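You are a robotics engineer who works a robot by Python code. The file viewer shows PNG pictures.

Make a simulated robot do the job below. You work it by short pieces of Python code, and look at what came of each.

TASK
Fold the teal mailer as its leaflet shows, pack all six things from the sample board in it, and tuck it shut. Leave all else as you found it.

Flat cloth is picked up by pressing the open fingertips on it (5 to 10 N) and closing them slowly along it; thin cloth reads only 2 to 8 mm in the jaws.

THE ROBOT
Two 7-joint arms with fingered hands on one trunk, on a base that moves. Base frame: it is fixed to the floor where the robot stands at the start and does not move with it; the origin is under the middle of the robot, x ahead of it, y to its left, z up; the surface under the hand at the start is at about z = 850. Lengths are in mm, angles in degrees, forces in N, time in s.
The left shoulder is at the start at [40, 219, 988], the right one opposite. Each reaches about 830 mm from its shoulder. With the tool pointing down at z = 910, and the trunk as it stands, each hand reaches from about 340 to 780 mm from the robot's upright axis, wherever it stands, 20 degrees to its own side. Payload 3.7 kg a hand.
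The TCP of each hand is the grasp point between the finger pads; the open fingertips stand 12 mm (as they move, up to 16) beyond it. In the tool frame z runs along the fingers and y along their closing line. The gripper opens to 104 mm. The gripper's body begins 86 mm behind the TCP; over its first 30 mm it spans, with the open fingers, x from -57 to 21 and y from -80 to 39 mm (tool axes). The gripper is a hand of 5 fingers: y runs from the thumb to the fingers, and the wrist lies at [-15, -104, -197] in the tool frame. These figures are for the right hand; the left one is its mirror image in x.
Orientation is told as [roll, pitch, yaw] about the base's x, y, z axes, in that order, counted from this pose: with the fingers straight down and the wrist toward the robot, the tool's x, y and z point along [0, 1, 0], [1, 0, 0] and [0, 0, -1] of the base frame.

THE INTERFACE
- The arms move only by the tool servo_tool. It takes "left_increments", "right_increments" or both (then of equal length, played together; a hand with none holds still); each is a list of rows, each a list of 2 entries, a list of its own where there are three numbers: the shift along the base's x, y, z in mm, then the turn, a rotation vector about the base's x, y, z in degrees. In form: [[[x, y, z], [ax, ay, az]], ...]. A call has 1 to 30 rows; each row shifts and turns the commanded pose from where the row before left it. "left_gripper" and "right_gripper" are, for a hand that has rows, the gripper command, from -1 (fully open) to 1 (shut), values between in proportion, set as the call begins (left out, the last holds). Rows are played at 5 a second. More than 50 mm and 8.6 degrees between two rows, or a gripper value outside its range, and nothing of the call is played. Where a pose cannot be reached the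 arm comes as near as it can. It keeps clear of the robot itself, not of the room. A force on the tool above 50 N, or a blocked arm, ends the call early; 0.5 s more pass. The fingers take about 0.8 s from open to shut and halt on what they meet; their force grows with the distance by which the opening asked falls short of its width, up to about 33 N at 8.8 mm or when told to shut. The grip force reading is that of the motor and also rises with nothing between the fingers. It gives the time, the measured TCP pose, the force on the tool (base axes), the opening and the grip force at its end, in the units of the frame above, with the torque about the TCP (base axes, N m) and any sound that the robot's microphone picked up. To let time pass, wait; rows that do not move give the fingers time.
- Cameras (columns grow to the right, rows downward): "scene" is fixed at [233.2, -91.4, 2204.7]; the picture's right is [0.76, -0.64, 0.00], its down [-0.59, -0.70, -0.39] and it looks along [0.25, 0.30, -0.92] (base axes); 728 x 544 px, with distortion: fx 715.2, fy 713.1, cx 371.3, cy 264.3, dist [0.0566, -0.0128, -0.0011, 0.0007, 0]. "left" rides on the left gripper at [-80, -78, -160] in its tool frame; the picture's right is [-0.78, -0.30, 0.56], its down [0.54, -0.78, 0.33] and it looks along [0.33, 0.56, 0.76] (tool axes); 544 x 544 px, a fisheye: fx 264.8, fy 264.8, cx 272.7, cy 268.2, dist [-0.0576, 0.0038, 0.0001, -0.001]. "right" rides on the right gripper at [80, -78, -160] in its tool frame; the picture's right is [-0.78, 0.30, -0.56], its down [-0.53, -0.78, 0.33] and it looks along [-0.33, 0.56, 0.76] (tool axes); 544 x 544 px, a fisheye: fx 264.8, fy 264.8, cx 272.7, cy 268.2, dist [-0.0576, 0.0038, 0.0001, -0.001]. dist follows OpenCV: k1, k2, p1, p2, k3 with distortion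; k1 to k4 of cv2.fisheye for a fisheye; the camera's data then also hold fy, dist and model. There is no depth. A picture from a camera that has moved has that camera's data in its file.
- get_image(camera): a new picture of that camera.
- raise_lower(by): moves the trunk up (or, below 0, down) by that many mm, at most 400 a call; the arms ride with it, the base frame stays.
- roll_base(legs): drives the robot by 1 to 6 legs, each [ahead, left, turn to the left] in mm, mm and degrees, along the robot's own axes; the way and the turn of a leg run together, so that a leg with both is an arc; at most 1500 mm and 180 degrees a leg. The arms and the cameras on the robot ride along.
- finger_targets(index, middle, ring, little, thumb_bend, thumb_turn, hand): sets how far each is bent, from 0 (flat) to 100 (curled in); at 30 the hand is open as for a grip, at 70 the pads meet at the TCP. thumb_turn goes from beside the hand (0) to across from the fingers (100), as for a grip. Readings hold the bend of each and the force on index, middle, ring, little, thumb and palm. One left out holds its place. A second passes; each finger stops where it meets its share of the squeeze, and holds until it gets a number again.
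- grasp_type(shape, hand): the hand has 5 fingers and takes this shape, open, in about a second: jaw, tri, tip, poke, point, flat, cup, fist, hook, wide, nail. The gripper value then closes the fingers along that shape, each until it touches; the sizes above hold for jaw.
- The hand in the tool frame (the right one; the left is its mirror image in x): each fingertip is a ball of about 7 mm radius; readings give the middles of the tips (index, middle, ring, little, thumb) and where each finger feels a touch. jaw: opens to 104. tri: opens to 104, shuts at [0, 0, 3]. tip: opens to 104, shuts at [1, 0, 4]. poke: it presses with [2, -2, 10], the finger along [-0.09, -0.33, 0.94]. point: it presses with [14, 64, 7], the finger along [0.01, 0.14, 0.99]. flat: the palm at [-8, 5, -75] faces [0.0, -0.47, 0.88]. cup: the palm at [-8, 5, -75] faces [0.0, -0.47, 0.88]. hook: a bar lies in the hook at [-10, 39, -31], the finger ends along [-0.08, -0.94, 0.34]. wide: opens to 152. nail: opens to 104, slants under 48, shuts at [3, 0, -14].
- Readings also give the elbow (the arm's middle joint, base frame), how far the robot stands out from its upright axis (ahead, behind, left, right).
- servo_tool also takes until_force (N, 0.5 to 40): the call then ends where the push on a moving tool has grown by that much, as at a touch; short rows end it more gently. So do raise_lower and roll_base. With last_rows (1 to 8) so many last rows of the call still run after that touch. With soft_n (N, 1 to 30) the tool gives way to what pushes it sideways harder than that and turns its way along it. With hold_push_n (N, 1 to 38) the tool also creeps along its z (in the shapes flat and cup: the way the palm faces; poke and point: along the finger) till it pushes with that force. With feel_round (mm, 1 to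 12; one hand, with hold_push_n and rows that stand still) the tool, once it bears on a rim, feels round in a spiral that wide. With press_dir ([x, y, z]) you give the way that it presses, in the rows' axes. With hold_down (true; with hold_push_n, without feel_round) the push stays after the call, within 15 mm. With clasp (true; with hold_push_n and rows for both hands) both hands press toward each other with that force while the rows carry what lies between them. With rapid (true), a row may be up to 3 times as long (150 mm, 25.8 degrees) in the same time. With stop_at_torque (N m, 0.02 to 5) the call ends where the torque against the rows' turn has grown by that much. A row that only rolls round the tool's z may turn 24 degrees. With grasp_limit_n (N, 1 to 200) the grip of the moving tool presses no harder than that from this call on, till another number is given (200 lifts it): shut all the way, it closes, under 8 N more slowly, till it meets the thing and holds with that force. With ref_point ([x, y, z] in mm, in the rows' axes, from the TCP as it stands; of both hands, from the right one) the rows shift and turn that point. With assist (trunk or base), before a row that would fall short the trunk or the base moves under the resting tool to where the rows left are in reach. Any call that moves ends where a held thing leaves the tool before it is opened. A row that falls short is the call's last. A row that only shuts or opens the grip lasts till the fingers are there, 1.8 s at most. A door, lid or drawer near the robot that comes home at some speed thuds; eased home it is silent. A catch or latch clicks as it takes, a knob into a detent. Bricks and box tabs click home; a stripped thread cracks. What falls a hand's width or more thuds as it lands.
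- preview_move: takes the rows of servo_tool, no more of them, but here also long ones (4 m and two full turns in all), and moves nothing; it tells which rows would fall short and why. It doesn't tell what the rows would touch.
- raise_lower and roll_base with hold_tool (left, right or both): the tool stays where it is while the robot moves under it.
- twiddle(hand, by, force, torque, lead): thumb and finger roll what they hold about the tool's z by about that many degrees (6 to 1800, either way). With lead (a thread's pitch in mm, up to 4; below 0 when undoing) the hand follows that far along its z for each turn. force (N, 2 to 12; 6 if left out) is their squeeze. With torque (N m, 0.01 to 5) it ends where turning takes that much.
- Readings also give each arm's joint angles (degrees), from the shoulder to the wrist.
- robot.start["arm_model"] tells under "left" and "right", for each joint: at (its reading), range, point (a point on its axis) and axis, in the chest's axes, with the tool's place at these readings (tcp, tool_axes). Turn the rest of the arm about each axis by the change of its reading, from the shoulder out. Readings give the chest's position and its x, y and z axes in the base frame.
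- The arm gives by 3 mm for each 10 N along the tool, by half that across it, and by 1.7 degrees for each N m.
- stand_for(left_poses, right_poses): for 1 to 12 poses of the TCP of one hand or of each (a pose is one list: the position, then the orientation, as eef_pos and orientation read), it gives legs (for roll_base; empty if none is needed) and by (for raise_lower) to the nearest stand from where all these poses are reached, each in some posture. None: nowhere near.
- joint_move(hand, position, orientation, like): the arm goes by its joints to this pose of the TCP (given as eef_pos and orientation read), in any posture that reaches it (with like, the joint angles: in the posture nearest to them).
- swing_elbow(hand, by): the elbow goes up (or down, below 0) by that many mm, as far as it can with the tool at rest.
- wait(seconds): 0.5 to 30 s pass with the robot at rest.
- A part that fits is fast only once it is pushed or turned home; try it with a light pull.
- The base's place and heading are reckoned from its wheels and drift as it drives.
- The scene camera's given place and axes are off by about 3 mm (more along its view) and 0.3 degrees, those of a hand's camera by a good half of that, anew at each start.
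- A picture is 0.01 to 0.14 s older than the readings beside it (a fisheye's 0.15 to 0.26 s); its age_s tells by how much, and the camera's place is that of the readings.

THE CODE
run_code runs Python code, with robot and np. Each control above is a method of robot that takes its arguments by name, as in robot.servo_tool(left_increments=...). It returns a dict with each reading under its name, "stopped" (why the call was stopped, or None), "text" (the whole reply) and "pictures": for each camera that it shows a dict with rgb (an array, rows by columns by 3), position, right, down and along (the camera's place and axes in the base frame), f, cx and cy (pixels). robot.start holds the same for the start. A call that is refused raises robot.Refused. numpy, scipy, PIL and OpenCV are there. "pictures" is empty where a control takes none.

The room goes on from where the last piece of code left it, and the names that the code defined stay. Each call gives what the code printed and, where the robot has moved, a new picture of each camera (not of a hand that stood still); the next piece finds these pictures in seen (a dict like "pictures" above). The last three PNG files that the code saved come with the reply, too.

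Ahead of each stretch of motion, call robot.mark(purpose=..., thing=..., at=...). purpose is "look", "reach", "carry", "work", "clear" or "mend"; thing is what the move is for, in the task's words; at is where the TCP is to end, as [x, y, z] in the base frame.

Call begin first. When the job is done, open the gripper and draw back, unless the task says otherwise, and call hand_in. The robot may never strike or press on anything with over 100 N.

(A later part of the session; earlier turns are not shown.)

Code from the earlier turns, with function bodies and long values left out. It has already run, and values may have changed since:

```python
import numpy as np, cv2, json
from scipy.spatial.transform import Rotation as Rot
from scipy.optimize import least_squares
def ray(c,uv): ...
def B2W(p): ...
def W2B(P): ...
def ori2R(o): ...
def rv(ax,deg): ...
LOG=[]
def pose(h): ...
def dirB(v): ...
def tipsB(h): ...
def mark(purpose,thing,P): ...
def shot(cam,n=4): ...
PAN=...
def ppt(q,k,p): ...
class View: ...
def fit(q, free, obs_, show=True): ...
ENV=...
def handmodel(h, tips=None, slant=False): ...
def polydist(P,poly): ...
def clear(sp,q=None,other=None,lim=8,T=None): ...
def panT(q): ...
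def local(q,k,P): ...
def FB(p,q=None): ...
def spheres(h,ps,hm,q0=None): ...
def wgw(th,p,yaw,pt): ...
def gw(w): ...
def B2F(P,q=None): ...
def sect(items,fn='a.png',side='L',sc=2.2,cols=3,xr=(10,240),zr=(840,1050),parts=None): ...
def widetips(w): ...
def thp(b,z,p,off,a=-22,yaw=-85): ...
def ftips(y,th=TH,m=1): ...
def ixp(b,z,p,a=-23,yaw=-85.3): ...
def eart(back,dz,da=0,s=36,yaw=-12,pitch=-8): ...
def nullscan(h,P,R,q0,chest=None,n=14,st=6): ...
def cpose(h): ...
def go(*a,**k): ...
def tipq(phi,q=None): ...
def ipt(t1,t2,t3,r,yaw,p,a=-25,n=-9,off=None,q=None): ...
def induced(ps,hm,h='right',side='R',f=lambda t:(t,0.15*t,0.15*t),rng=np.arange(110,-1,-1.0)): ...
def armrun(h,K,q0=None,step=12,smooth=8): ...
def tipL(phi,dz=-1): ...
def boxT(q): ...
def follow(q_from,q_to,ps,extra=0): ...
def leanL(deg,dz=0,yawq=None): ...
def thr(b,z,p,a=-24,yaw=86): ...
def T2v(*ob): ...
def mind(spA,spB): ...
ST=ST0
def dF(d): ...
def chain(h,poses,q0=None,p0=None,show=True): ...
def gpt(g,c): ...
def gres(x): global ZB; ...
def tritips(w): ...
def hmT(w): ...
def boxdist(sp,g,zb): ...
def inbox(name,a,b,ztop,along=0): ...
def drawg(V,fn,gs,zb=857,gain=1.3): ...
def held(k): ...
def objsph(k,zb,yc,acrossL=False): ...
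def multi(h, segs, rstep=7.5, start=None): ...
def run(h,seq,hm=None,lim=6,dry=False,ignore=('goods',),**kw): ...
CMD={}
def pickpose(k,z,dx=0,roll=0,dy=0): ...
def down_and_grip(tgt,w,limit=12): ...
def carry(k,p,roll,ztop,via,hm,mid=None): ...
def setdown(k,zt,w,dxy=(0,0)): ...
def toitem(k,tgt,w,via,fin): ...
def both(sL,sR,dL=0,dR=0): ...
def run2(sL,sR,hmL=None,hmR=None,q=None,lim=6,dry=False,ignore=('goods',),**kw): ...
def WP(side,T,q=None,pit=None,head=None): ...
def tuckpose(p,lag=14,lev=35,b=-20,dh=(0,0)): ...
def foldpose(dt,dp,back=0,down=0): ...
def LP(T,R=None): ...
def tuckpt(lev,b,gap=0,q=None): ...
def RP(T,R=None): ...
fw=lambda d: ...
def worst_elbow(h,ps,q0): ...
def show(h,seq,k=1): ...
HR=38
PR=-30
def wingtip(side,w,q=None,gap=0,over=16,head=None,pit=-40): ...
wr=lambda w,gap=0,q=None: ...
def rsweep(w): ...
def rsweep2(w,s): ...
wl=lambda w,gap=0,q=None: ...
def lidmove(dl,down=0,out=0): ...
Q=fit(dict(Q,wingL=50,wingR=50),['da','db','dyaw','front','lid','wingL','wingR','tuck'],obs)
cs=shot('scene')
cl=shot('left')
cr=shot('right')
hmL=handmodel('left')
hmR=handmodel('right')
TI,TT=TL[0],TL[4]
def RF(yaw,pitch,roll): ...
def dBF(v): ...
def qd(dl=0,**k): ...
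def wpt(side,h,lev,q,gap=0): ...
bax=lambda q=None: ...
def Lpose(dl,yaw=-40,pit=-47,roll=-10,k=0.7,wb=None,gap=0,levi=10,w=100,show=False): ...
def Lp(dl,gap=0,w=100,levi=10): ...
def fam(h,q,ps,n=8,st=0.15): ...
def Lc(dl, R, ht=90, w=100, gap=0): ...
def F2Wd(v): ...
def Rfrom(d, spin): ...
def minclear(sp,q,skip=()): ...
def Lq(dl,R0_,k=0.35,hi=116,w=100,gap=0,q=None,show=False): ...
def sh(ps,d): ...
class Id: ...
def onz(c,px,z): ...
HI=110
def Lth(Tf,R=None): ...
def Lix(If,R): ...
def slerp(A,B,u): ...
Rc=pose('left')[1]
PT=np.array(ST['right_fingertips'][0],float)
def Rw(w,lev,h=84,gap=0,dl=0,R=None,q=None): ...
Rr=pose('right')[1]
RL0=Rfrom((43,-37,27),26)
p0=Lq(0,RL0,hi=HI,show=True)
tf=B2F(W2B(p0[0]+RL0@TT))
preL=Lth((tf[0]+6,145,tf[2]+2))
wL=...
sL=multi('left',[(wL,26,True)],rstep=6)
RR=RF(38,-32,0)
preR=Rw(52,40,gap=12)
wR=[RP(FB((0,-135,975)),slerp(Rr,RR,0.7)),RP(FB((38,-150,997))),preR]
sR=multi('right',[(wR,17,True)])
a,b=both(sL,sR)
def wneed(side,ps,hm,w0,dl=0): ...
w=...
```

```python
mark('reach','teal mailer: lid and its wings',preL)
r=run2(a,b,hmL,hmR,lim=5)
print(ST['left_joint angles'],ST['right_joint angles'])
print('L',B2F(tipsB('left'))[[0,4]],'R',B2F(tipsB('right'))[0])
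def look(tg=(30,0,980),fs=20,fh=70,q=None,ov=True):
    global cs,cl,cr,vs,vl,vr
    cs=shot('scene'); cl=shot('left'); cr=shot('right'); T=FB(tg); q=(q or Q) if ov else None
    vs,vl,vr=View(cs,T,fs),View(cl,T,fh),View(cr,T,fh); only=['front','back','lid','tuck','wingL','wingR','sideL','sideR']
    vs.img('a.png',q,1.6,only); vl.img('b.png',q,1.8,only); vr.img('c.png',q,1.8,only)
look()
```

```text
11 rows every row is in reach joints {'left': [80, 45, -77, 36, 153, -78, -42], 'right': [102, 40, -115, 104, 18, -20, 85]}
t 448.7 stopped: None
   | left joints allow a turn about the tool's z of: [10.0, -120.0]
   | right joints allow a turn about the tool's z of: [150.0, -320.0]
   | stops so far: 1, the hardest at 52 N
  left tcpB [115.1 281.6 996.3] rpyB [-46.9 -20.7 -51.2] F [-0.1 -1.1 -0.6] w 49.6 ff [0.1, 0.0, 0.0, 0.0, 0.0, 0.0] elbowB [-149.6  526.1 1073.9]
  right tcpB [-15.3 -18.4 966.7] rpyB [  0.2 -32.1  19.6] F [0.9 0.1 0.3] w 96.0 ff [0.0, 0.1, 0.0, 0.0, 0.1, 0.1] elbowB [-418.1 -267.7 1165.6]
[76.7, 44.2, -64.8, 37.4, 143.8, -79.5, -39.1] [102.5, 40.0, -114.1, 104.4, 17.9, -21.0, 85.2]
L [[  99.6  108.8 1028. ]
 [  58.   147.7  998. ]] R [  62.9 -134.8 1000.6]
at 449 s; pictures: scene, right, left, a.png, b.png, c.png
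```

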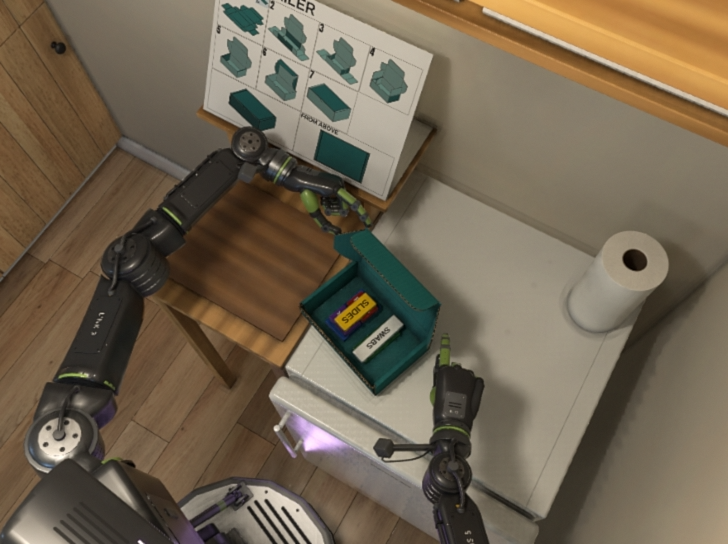

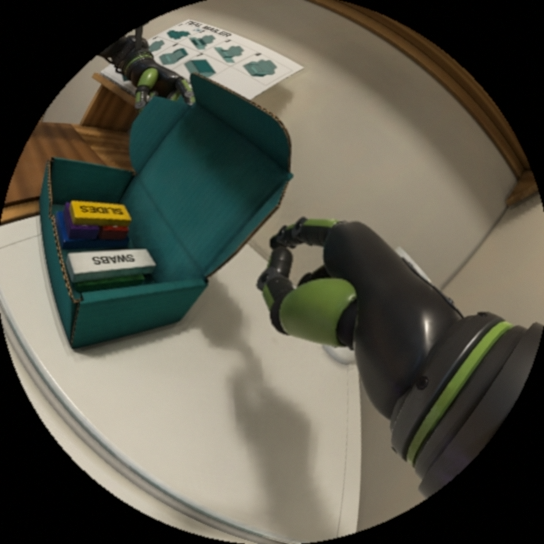

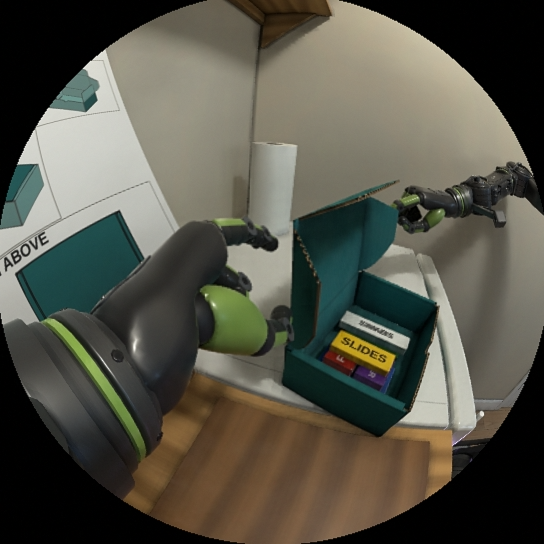

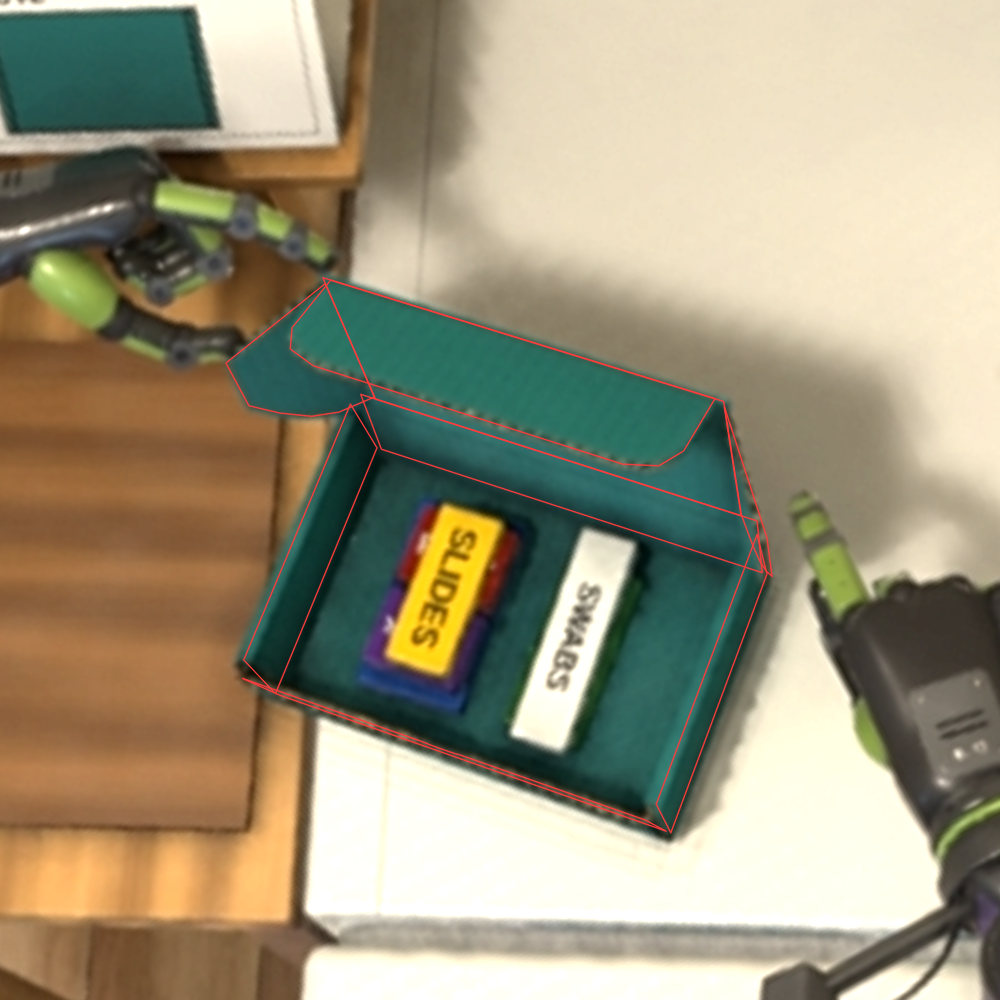

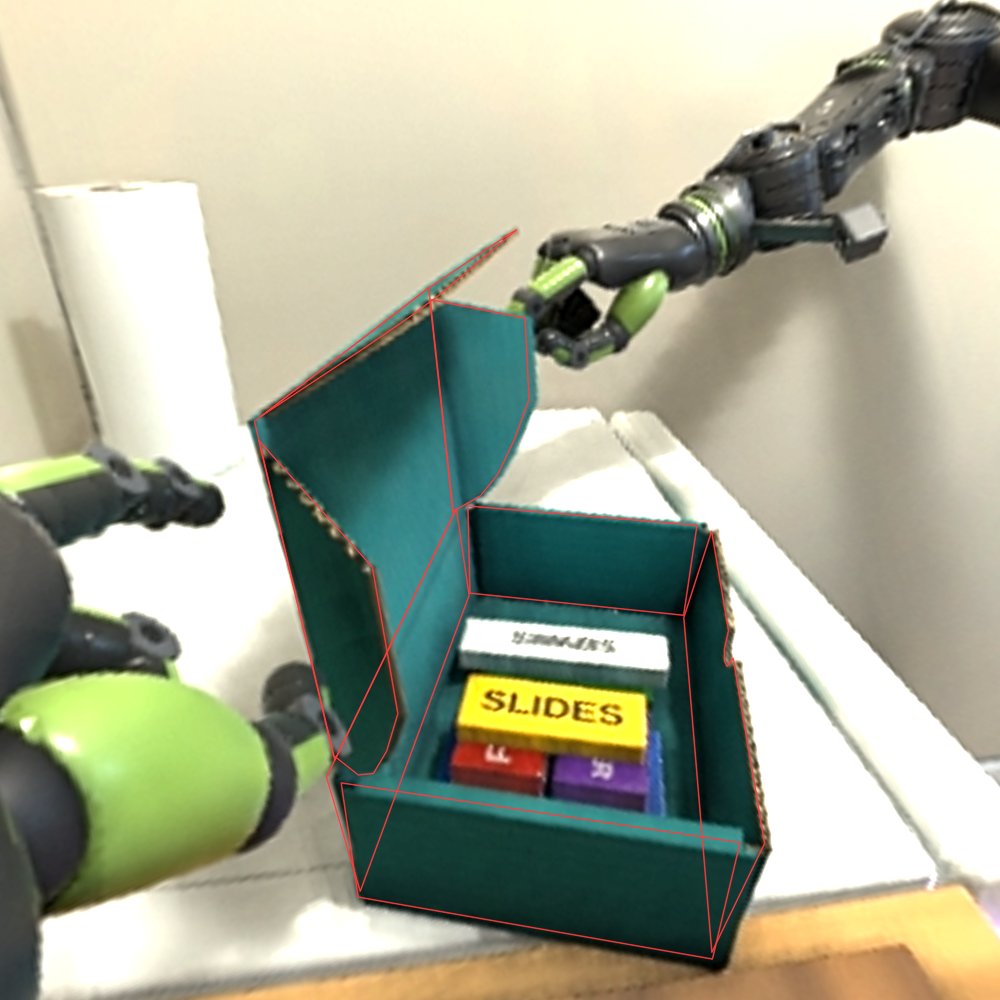

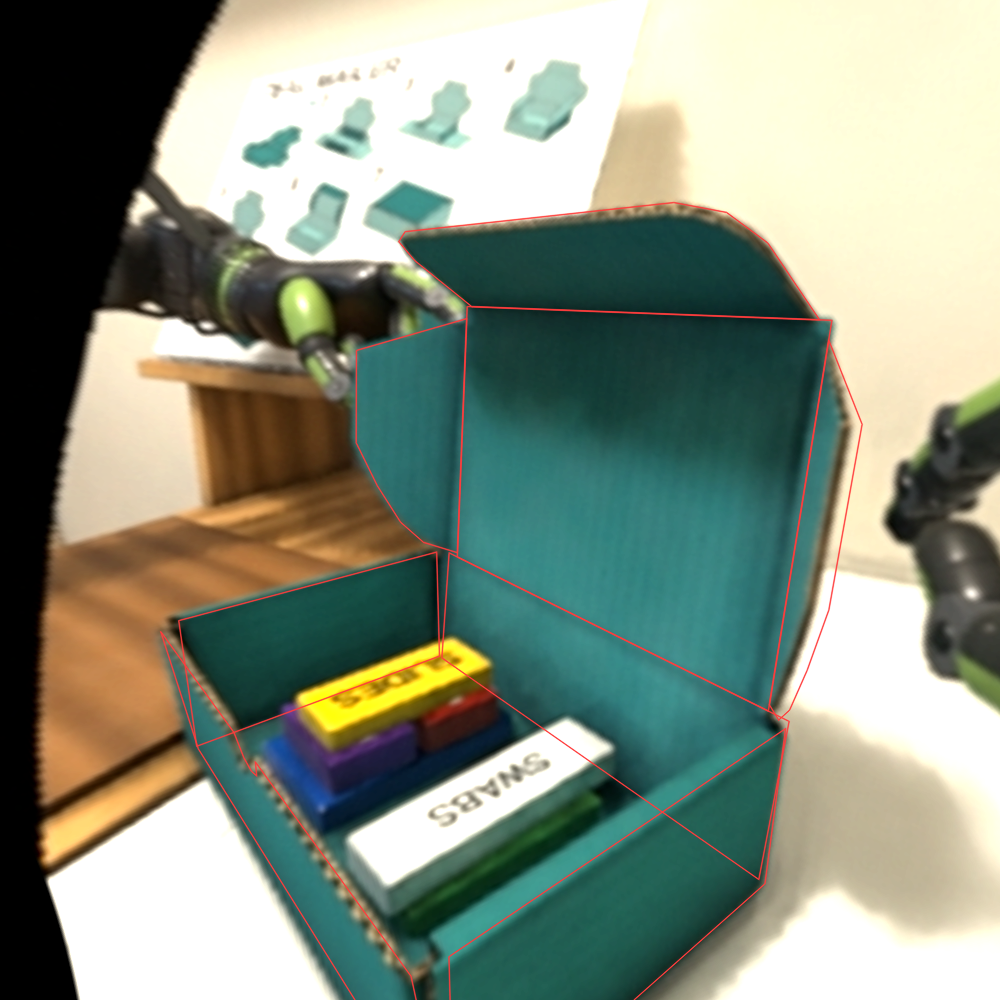

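```python
TL=np.array(ST['left_fingertips'],float); print(TL[[0,4]],TI,TT)
thL=[(56,141),(55,133),(54,127),(53,121.5),(52,116.5),(51,111.5),(49.8,106.5),(48.8,102),(48.3,98.8)]
Rc=pose('left')[1]
sL=[cpose('left')]+[Lth((x,y,tf[2]),slerp(Rc,RL0,min(1,(i+1)/3))) for i,(x,y) in enumerate(thL)]
sR=[cpose('right')]+[Rw(56,40,gap=9),Rw(56,40,gap=4),Rw(58,40),Rw(65,39),Rw(72,38),Rw(80,36.5),Rw(88,35),Rw(95,34),Rw(100,33)]
mark('work','teal mailer: fold both wings in',sL[-1])
r=run2(sL+[sL[-1]]*2,sR+[sR[-1]]*2,hmL,hmR,lim=3,ignore=('wing','lid','tuck'))
print('L',B2F(tipsB('left'))[[0,4]],'R',B2F(tipsB('right'))[0])
look(q=qd(0,wingL=100,wingR=100))
```

```text
[[-14.1  62.2  -0.1]
 [ -1.2  -0.9  -1.8]] [-14.1  62.2  -0.1] [-4.7 -0.3 -2.1]
11 rows every row is in reach joints {'left': [73, 47, -65, 52, 144, -69, -34], 'right': [101, 36, -112, 106, 17, -27, 87]}
t 451.3 stopped: None
   | left_mean force: [-0.23, 2.53, 0.31]
   | left_touch: [-, -, -, -, [-3.5, -2.9, 8.5]]
   | right_mean force: [0.01, -2.35, -0.35]
   | right_touch: [[17.8, 67.4, 6.1], -, -, -, -]
   | left joints allow a turn about the tool's z of: [20.0, -130.0]
   | right joints allow a turn about the tool's z of: [140.0, -330.0]
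   | stops so far: 1, the hardest at 52 N
  left tcpB [ 90.3 240.3 992. ] rpyB [-47.1 -20.6 -51. ] F [0.1 2.6 1. ] w 52.2 ff [0.3, 0.0, 0.0, 0.0, 1.5, 0.0] elbowB [-157.3  537.3 1054.4]
  right tcpB [-19.5  19.  969.2] rpyB [ -0.2 -32.1  19.5] F [-1.8 -2.3 -0.8] w 0.0 ff [2.3, 0.1, 0.1, 0.0, 0.0, 0.0] elbowB [-398.7 -257.3 1164.8]
L [[  89.3   62.  1023.6]
 [  45.6  101.   992. ]] R [  47.4 -102.  1001.6]
at 452 s; pictures: scene, right, left, a.png, b.png, c.png
```

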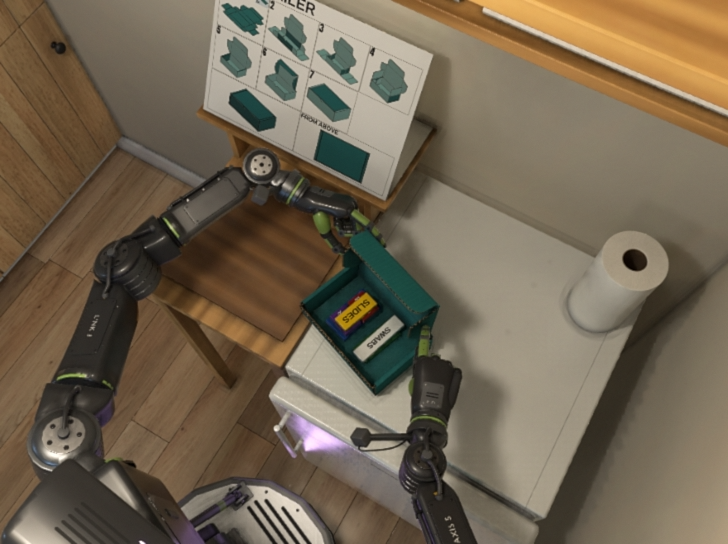

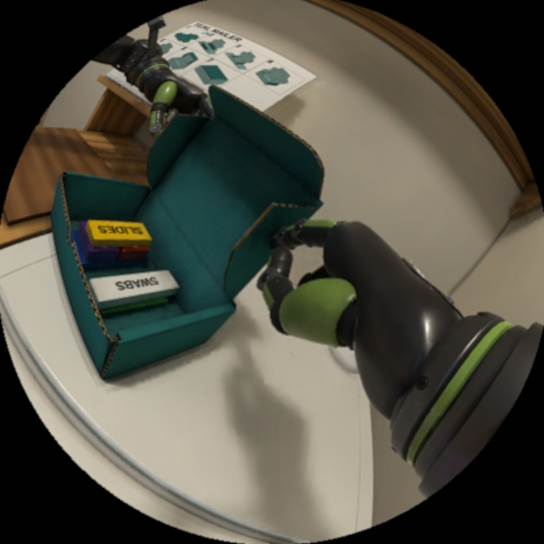

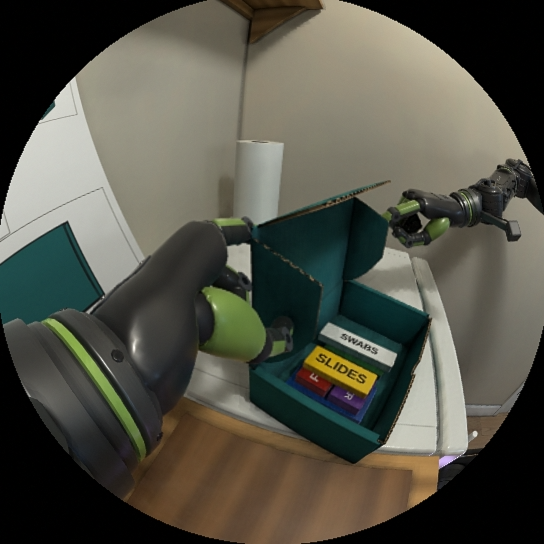

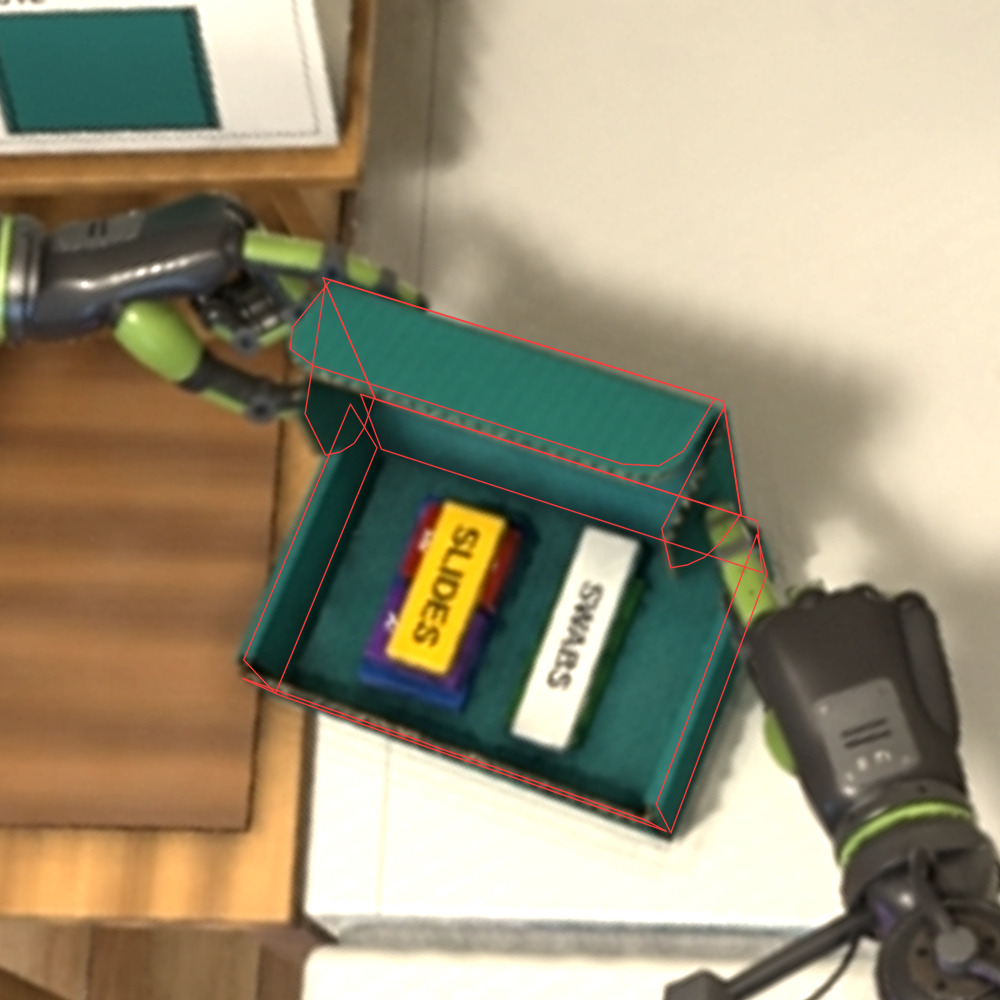

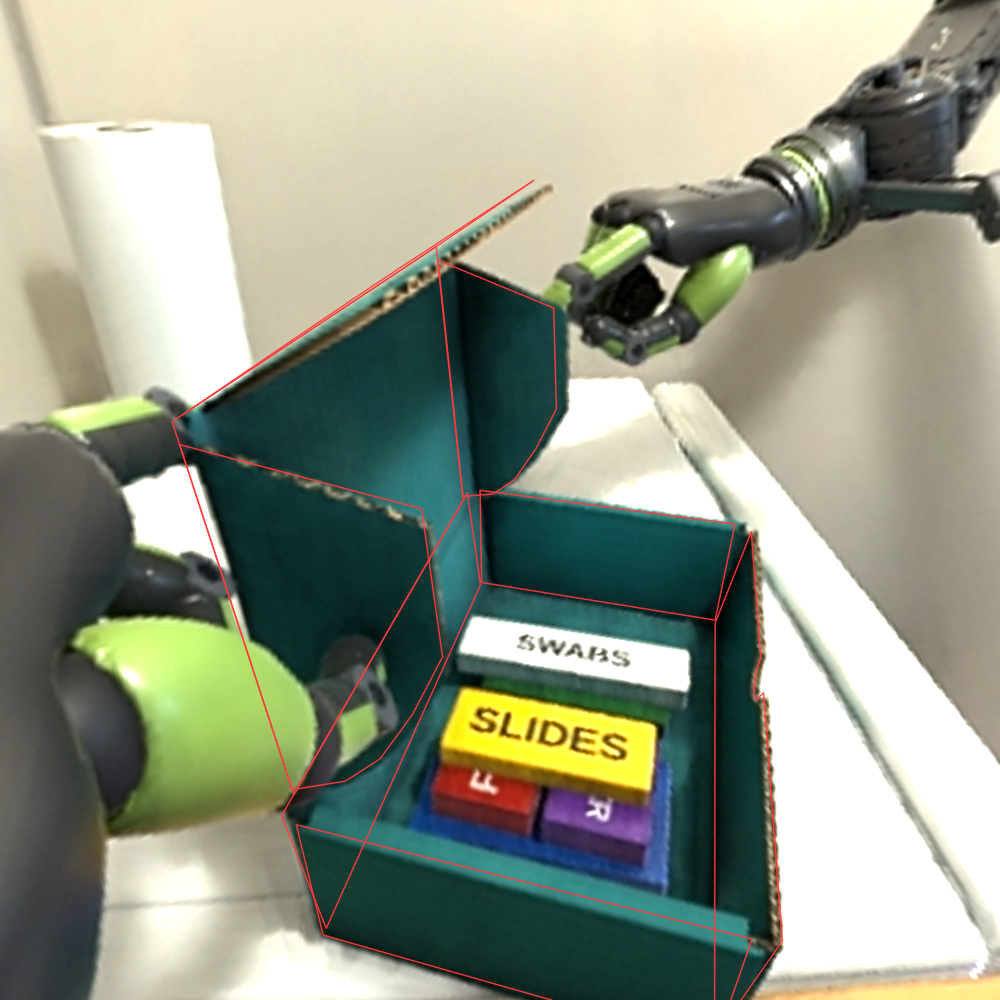

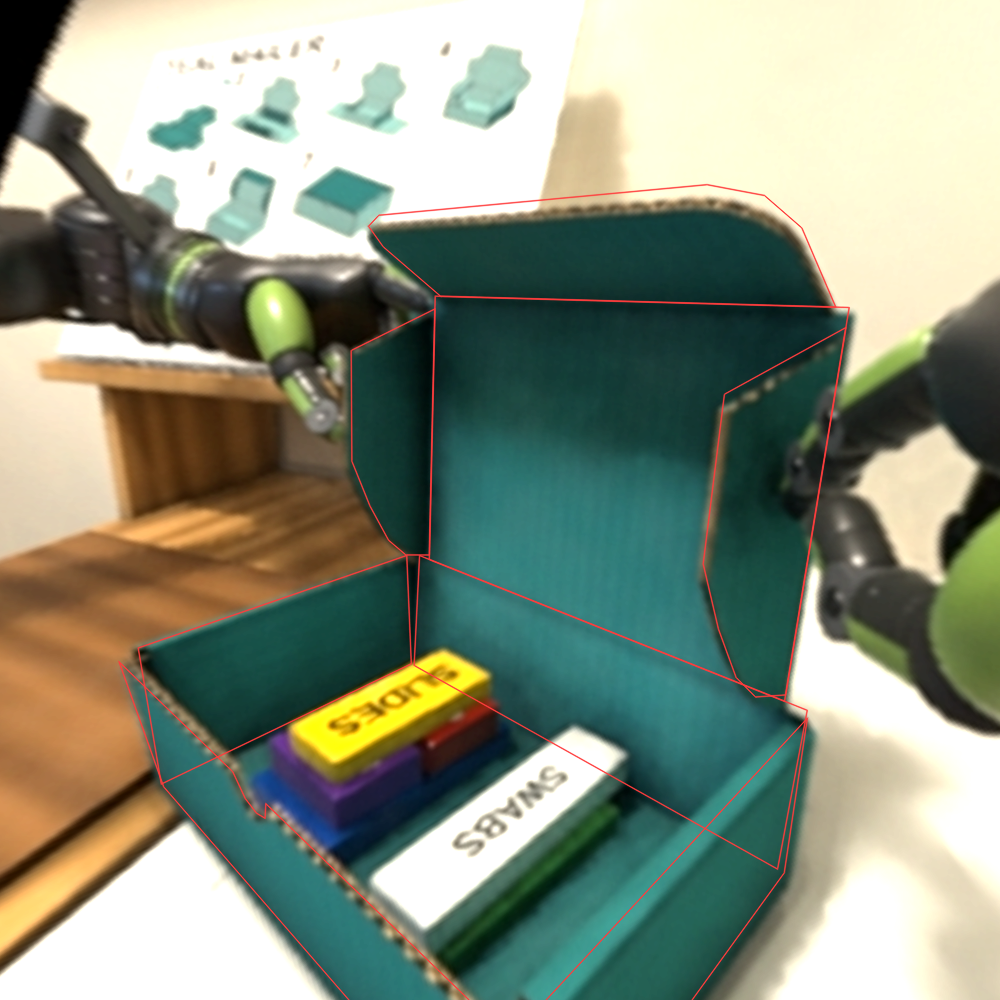

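```python
q1=qd(0,wingL=100,wingR=100)
ob=[(vr,(349,351),'wingL',(243.5,152.5)),(vr,(722,410),'wingR',(243.5,-152.5)),(vr,(704,580),'wingR',(195,-152.5)),(vr,(852,315),'lid',(268.5,-96)),
(vl,(424,522),'wingL',(243.5,152.5)),(vl,(188,416),'lid',(268.5,96)),(vl,(567,312),'wingR',(243.5,-152.5)),(vl,(567,412),'wingR',(195,-152.5)),
(vs,(724,407),'lid',(268.5,-96)),(vs,(668,540),'wingR',(243.5,-152.5)),(vr,(132,662),'front',(-133.5,104)),(vl,(782,945),'front',(-133.5,104)),(vl,(754,533),'front',(-133.5,-104))]
q2=fit(q1,['da','db','dyaw','lid','wingL','wingR'],ob)
print(np.array(ST['left_fingertips'])[[0,4]],np.array(ST['right_fingertips'])[0])
print('idx',local(q2,'lid',tipsB('left')[0]),'thumb',local(q2,'wingL',tipsB('left')[4]),'R',local(q2,'wingR',tipsB('right')[0]))
print('err L',dBF(pose('left')[0]-CMD['left'][0]),'R',dBF(pose('right')[0]-CMD['right'][0]))
print(B2F(FB((0,0,0),q2)))
```

```text
{'da': np.float64(12.9), 'db': np.float64(159.9), 'dyaw': np.float64(-19.6), 'lid': np.float64(4.1), 'wingL': np.float64(95.8), 'wingR': np.float64(98.6)} res [-2.1 -0.1  1.8 -1.3  1.1 -1.   1.3 -2.1  1.  -0.4 -0.3 -0.1  0.  -0.6 -0.5 -0.9 -0.9  2.  -1.3  0.3 -0.8 -2.2 -1.9 -1.7  0.4 -0.3]
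[[-14.1  62.2  -0.1]
 [ -1.   -3.1  -0.6]] [13.6 62.   0.6]
idx [241.8  65.1  -8.2] thumb [208.7 130.3 -10.8] R [ 218.5 -124.4   -8.1]
err L [-2.4  0.3 -1.2] R [-0.3 -1.8  1.2]
[ 0.3 -1.2  0. ]
at 452 s; pictures: none, as the robot has not moved
```

```python
Q.update(q2); Q['dyaw']=-19.2
TT=np.array(ST['left_fingertips'][4],float); PT=np.array(ST['right_fingertips'][0],float)
RL0=pose('left')[1]; RR=pose('right')[1]
zT=local(Q,'wingL',tipsB('left')[4])[2]; zR=local(Q,'wingR',tipsB('right')[0])[2]; lI=local(Q,'lid',tipsB('left')[0]); lR=local(Q,'wingR',tipsB('right')[0]); print(zT,zR,lI,lR)
Q0=dict(Q)
def Larc(dl,w=100,k=0.6,show=False):
    R=rv(bax(),-k*dl+1e-9)@RL0; d=R@(TI-TT); qq={**Q0,'lid':Q0['lid']+dl,'wingL':w}
    I=lambda b: ppt(qq,'lid',(lI[0]-8*min(dl/45,1),b,lI[2]))
    s=least_squares(lambda x:[local(qq,'wingL',W2B(B2W(I(x[0]))-d))[2]-zT],[70.]); Ix=I(s.x[0]); T=W2B(B2W(Ix)-d); l=local(qq,'wingL',T)
    if show: print(dl,'idx',B2F(Ix),'thumb',B2F(T),'h,lev',round(l[0]-133.5),round(l[1]-96))
    return (B2W(Ix)-R@TI,R)
def Rarc(dl,w=100):
    qq={**Q0,'lid':Q0['lid']+dl,'wingR':w}; return RP(ppt(qq,'wingR',(lR[0],lR[1]-13*min(dl/35,1),zR)))
for dl in(0,10,22,35,45,55): Larc(dl,show=True); print('   R',B2F(W2B(Rarc(dl)[0]+RR@PT)))
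dls=[1,4,8,12,16,19.5,22]
sL=[pose('left')]+[Larc(d,min(100.5,97+i*1.5)) for i,d in enumerate(dls)]; sR=[pose('right')]+[Rarc(d,min(100,99+i*0.5)) for i,d in enumerate(dls)]
hmL=handmodel('left'); hmR=handmodel('right')
dd=[0]+dls+[22,22]
mark('work','teal mailer: lower the lid with the wings held in',sL[-1])
r=run2(sL+[sL[-1]]*2,sR+[sR[-1]]*2,hmL,hmR,q=lambda i:qd(dd[i],wingL=100,wingR=100),lim=3,ignore=('tip/wing','tip/lid','index/lid','index/wing'))
print('L',B2F(tipsB('left'))[[0,4]],'R',B2F(tipsB('right'))[0])
look(q=qd(22,wingL=100,wingR=100))
```

```text
-10.4004159063683 -8.518711828401536 [241.8  64.5  -8.7] [ 218.5 -125.1   -8.5]
0 idx [  88.    62.1 1023.6] thumb [ 43.7 100.5 992. ] h,lev 75 33
   R [  48.5  -99.3 1001.6]
10 idx [  69.3   61.7 1022.3] thumb [ 28.6 100.1 986.3] h,lev 77 35
   R [ 30.4 -98.7 995. ]
22 idx [  48.    61.3 1016.7] thumb [ 12.1  99.7 975.8] h,lev 78 38
   R [ 10.7 -97.9 982.4]
35 idx [  27.2   60.9 1005.9] thumb [ -2.7  99.3 960.5] h,lev 80 40
   R [ -6.6 -97.1 963.4]
45 idx [ 13.5  60.6 994.8] thumb [-11.6  99.  946.5] h,lev 82 41
   R [-13.7 -97.1 948.4]
55 idx [  0.7  60.4 982.8] thumb [-19.2  98.8 932.2] h,lev 86 43
   R [-18.  -97.1 932.4]
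9 rows every row is in reach joints {'left': [60, 55, -55, 71, 144, -58, -45], 'right': [98, 39, -111, 115, 12, -35, 89]}
t 453.8 stopped: None
   | left_mean force: [0.98, 2.72, 2.54]
   | left_touch: [[-17.8, 45.9, -42.3], -, -, -, [-9.3, 2.5, 7.0]]
   | right_mean force: [-0.21, -1.75, 0.5]
   | right_touch: [[18.6, 68.0, 4.6], -, -, -, -]
   | left joints allow a turn about the tool's z of: [50.0, -180.0]
   | right joints allow a turn about the tool's z of: [130.0, -320.0]
   | stops so far: 1, the hardest at 52 N
  left tcpB [ 60.4 248.3 978.7] rpyB [-39.  -31.7 -54.4] F [1.3 0.9 2.5] w 49.6 ff [1.9, 0.0, 0.1, 0.1, 1.7, 0.0] elbowB [-189.2  586.8 1031.2]
  right tcpB [-54.   34.5 948.5] rpyB [ -0.3 -32.2  19.5] F [-1.  -0.5  1. ] w 0.0 ff [1.4, 0.0, 0.0, 0.1, 0.0, 0.0] elbowB [-410.7 -266.1 1146.7]
L [[  51.4   62.1 1021.5]
 [  13.3   98.   983.5]] R [ 10.9 -96.9 981. ]
at 454 s; pictures: scene, right, left, a.png, b.png, c.png
```

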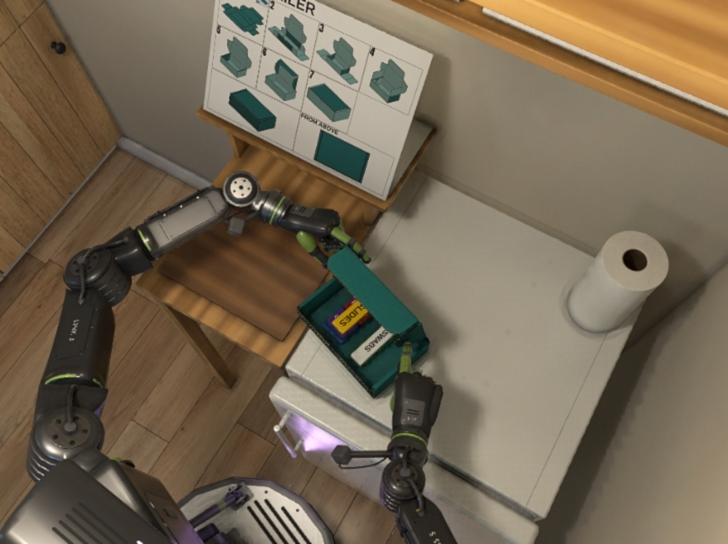

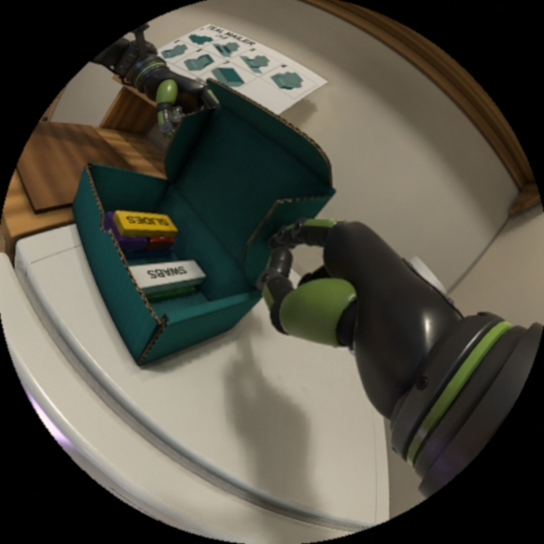

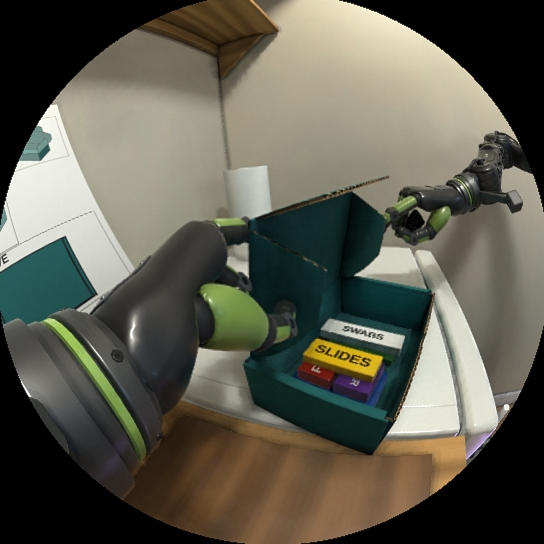

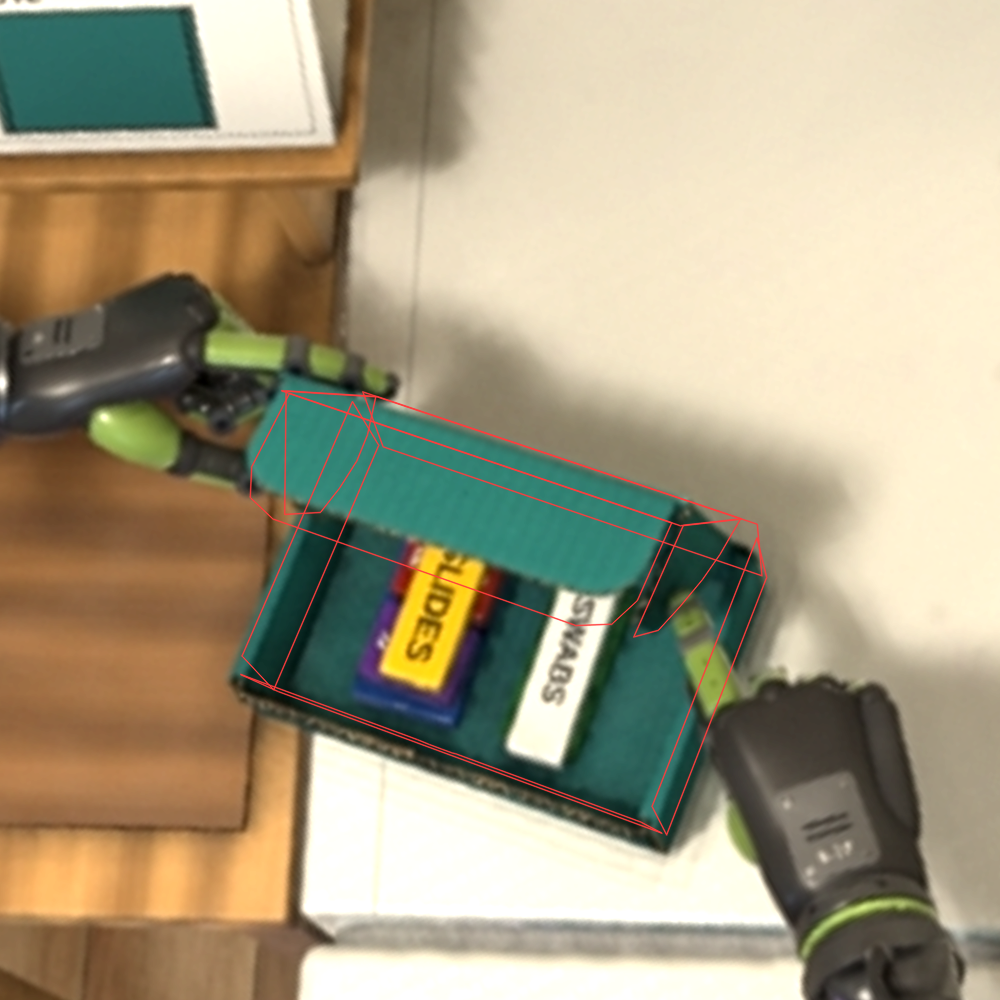

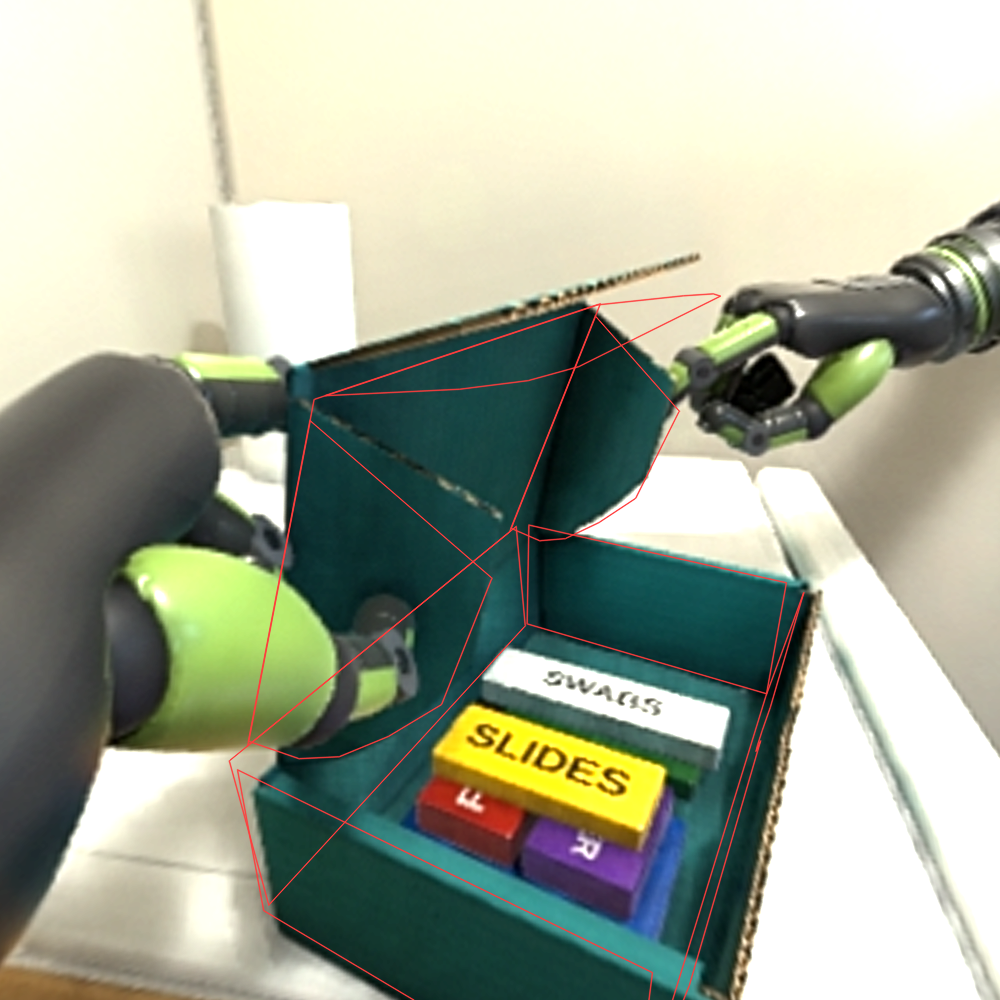

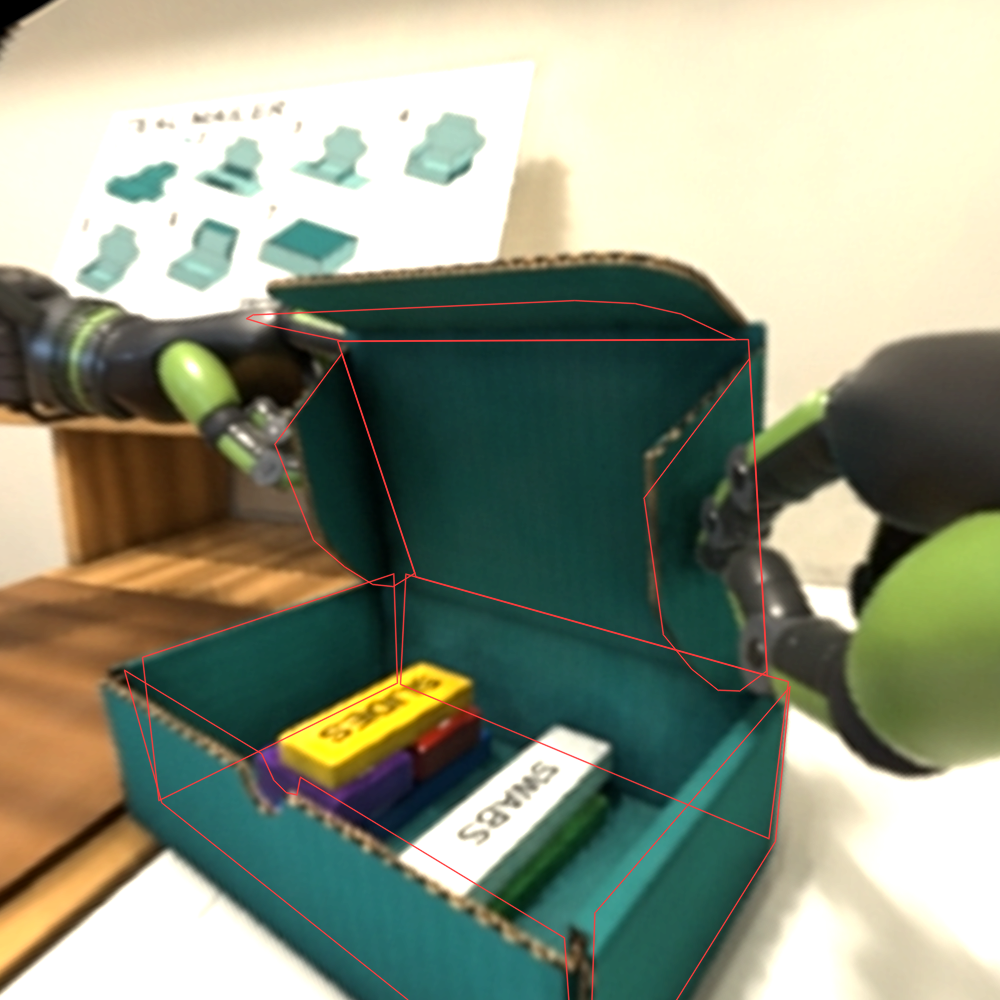

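```python
print(PAN['sideL'][3],PAN['front'][3],PAN['back'][3],PAN['ridgeL'][3],PAN['inL'][3],PAN['ebL'][3])
q1=qd(8,wingL=100,wingR=100,back=90)
ob=[(vr,(106,680),'front',(-133.5,104)),(vr,(765,325),'lid',(268.5,-96)),(vr,(648,455),'wingR',(243.5,-152.5)),(vr,(293,412),'wingL',(243.5,152.5)),(vr,(124,812),'floor',(-69,106)),
(vl,(290,368),'lid',(268.5,96)),(vl,(503,517),'wingL',(243.5,152.5)),(vl,(585,302),'lid',(268.5,-96)),(vl,(818,594),'front',(-133.5,-104)),(vl,(258,790),'sideL',(68,172)),(vl,(277,922),'floor',(69,106.5)),
(vs,(235,690),'front',(-133.5,104)),(vs,(666,850),'front',(-133.5,-104)),(vs,(281,377),'lid',(268.5,96)),(vs,(686,504),'lid',(268.5,-96))]
q2=fit(q1,['da','db','dyaw','back','lid','wingL','wingR'],ob)
q3=fit(q1,['da','db','dyaw','back','lid','wingL','wingR','pitch','dz'],ob)
only=['front','back','lid','tuck','wingL','wingR','sideL','sideR']
vs.img('a.png',q2,1.6,only); vl.img('b.png',q2,2.4,only); vr.img('c.png',q2,2.4,only)
print('idx',local(q2,'lid',tipsB('left')[0]),'thumb',local(q2,'wingL',tipsB('left')[4]),'R',local(q2,'wingR',tipsB('right')[0]))
```

```text
[(-69, 106.5), (-69, 172), (69, 172), (69, 106.5)] [(-69, -104), (-69, 104), (-133.3, 104), (-133.3, 10), (-125, 6), (-123, 0), (-125, -6), (-133.3, -10), (-133.3, -104)] [(69, -104), (69, 104), (133.5, 104), (133.5, -104)] [(-66, 172), (-66, 179), (66, 179), (66, 172)] [(-66, 179), (-63.5, 241.5), (-48, 241.5), (-48, 244.5), (-24, 244.5), (-24, 241.5), (24, 241.5), (24, 244.5), (48, 244.5), (48, 241.5), (63.5, 241.5), (66, 179)] [(71.5, 104), (71.5, 164.5), (75.5, 169), (116, 169), (129.5, 144), (132, 104)]
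{'da': np.float64(5.0), 'db': np.float64(161.5), 'dyaw': np.float64(-18.1), 'back': np.float64(86.1), 'lid': np.float64(16.2), 'wingL': np.float64(109.8), 'wingR': np.float64(102.4)} res [-1.1 -0.8 -0.4 -1.9  0.5 -0.4 -0.8  1.2  2.5  3.   1.7  2.2 -0.7 -0.3 -1.4 -3.9 -0.1 -0.6  0.9 -2.4  2.   0.4 -0.2  1.2 -3.9 -6.4  0.7 -0.   0.3 -0.2]
{'da': np.float64(4.8), 'db': np.float64(161.5), 'dyaw': np.float64(-18.3), 'back': np.float64(88.5), 'lid': np.float64(13.2), 'wingL': np.float64(109.4), 'wingR': np.float64(102.1), 'pitch': np.float64(0.5), 'dz': np.float64(-0.7)} res [-0.7 -0.7 -0.6 -1.2  0.7 -0.6 -0.9  0.9  2.5  3.   1.5  2.9 -0.5 -0.5 -1.2 -3.5 -0.1 -0.5  0.8 -1.9  2.3  0.8  0.1  0.9 -4.  -6.4  1.1  0.   0.4  0.1]
idx [239.5  62.  -10. ] thumb [210.4 127.8 -14.2] R [ 209.1 -136.2   -8.9]
at 454 s; pictures: a.png, b.png, c.png
```

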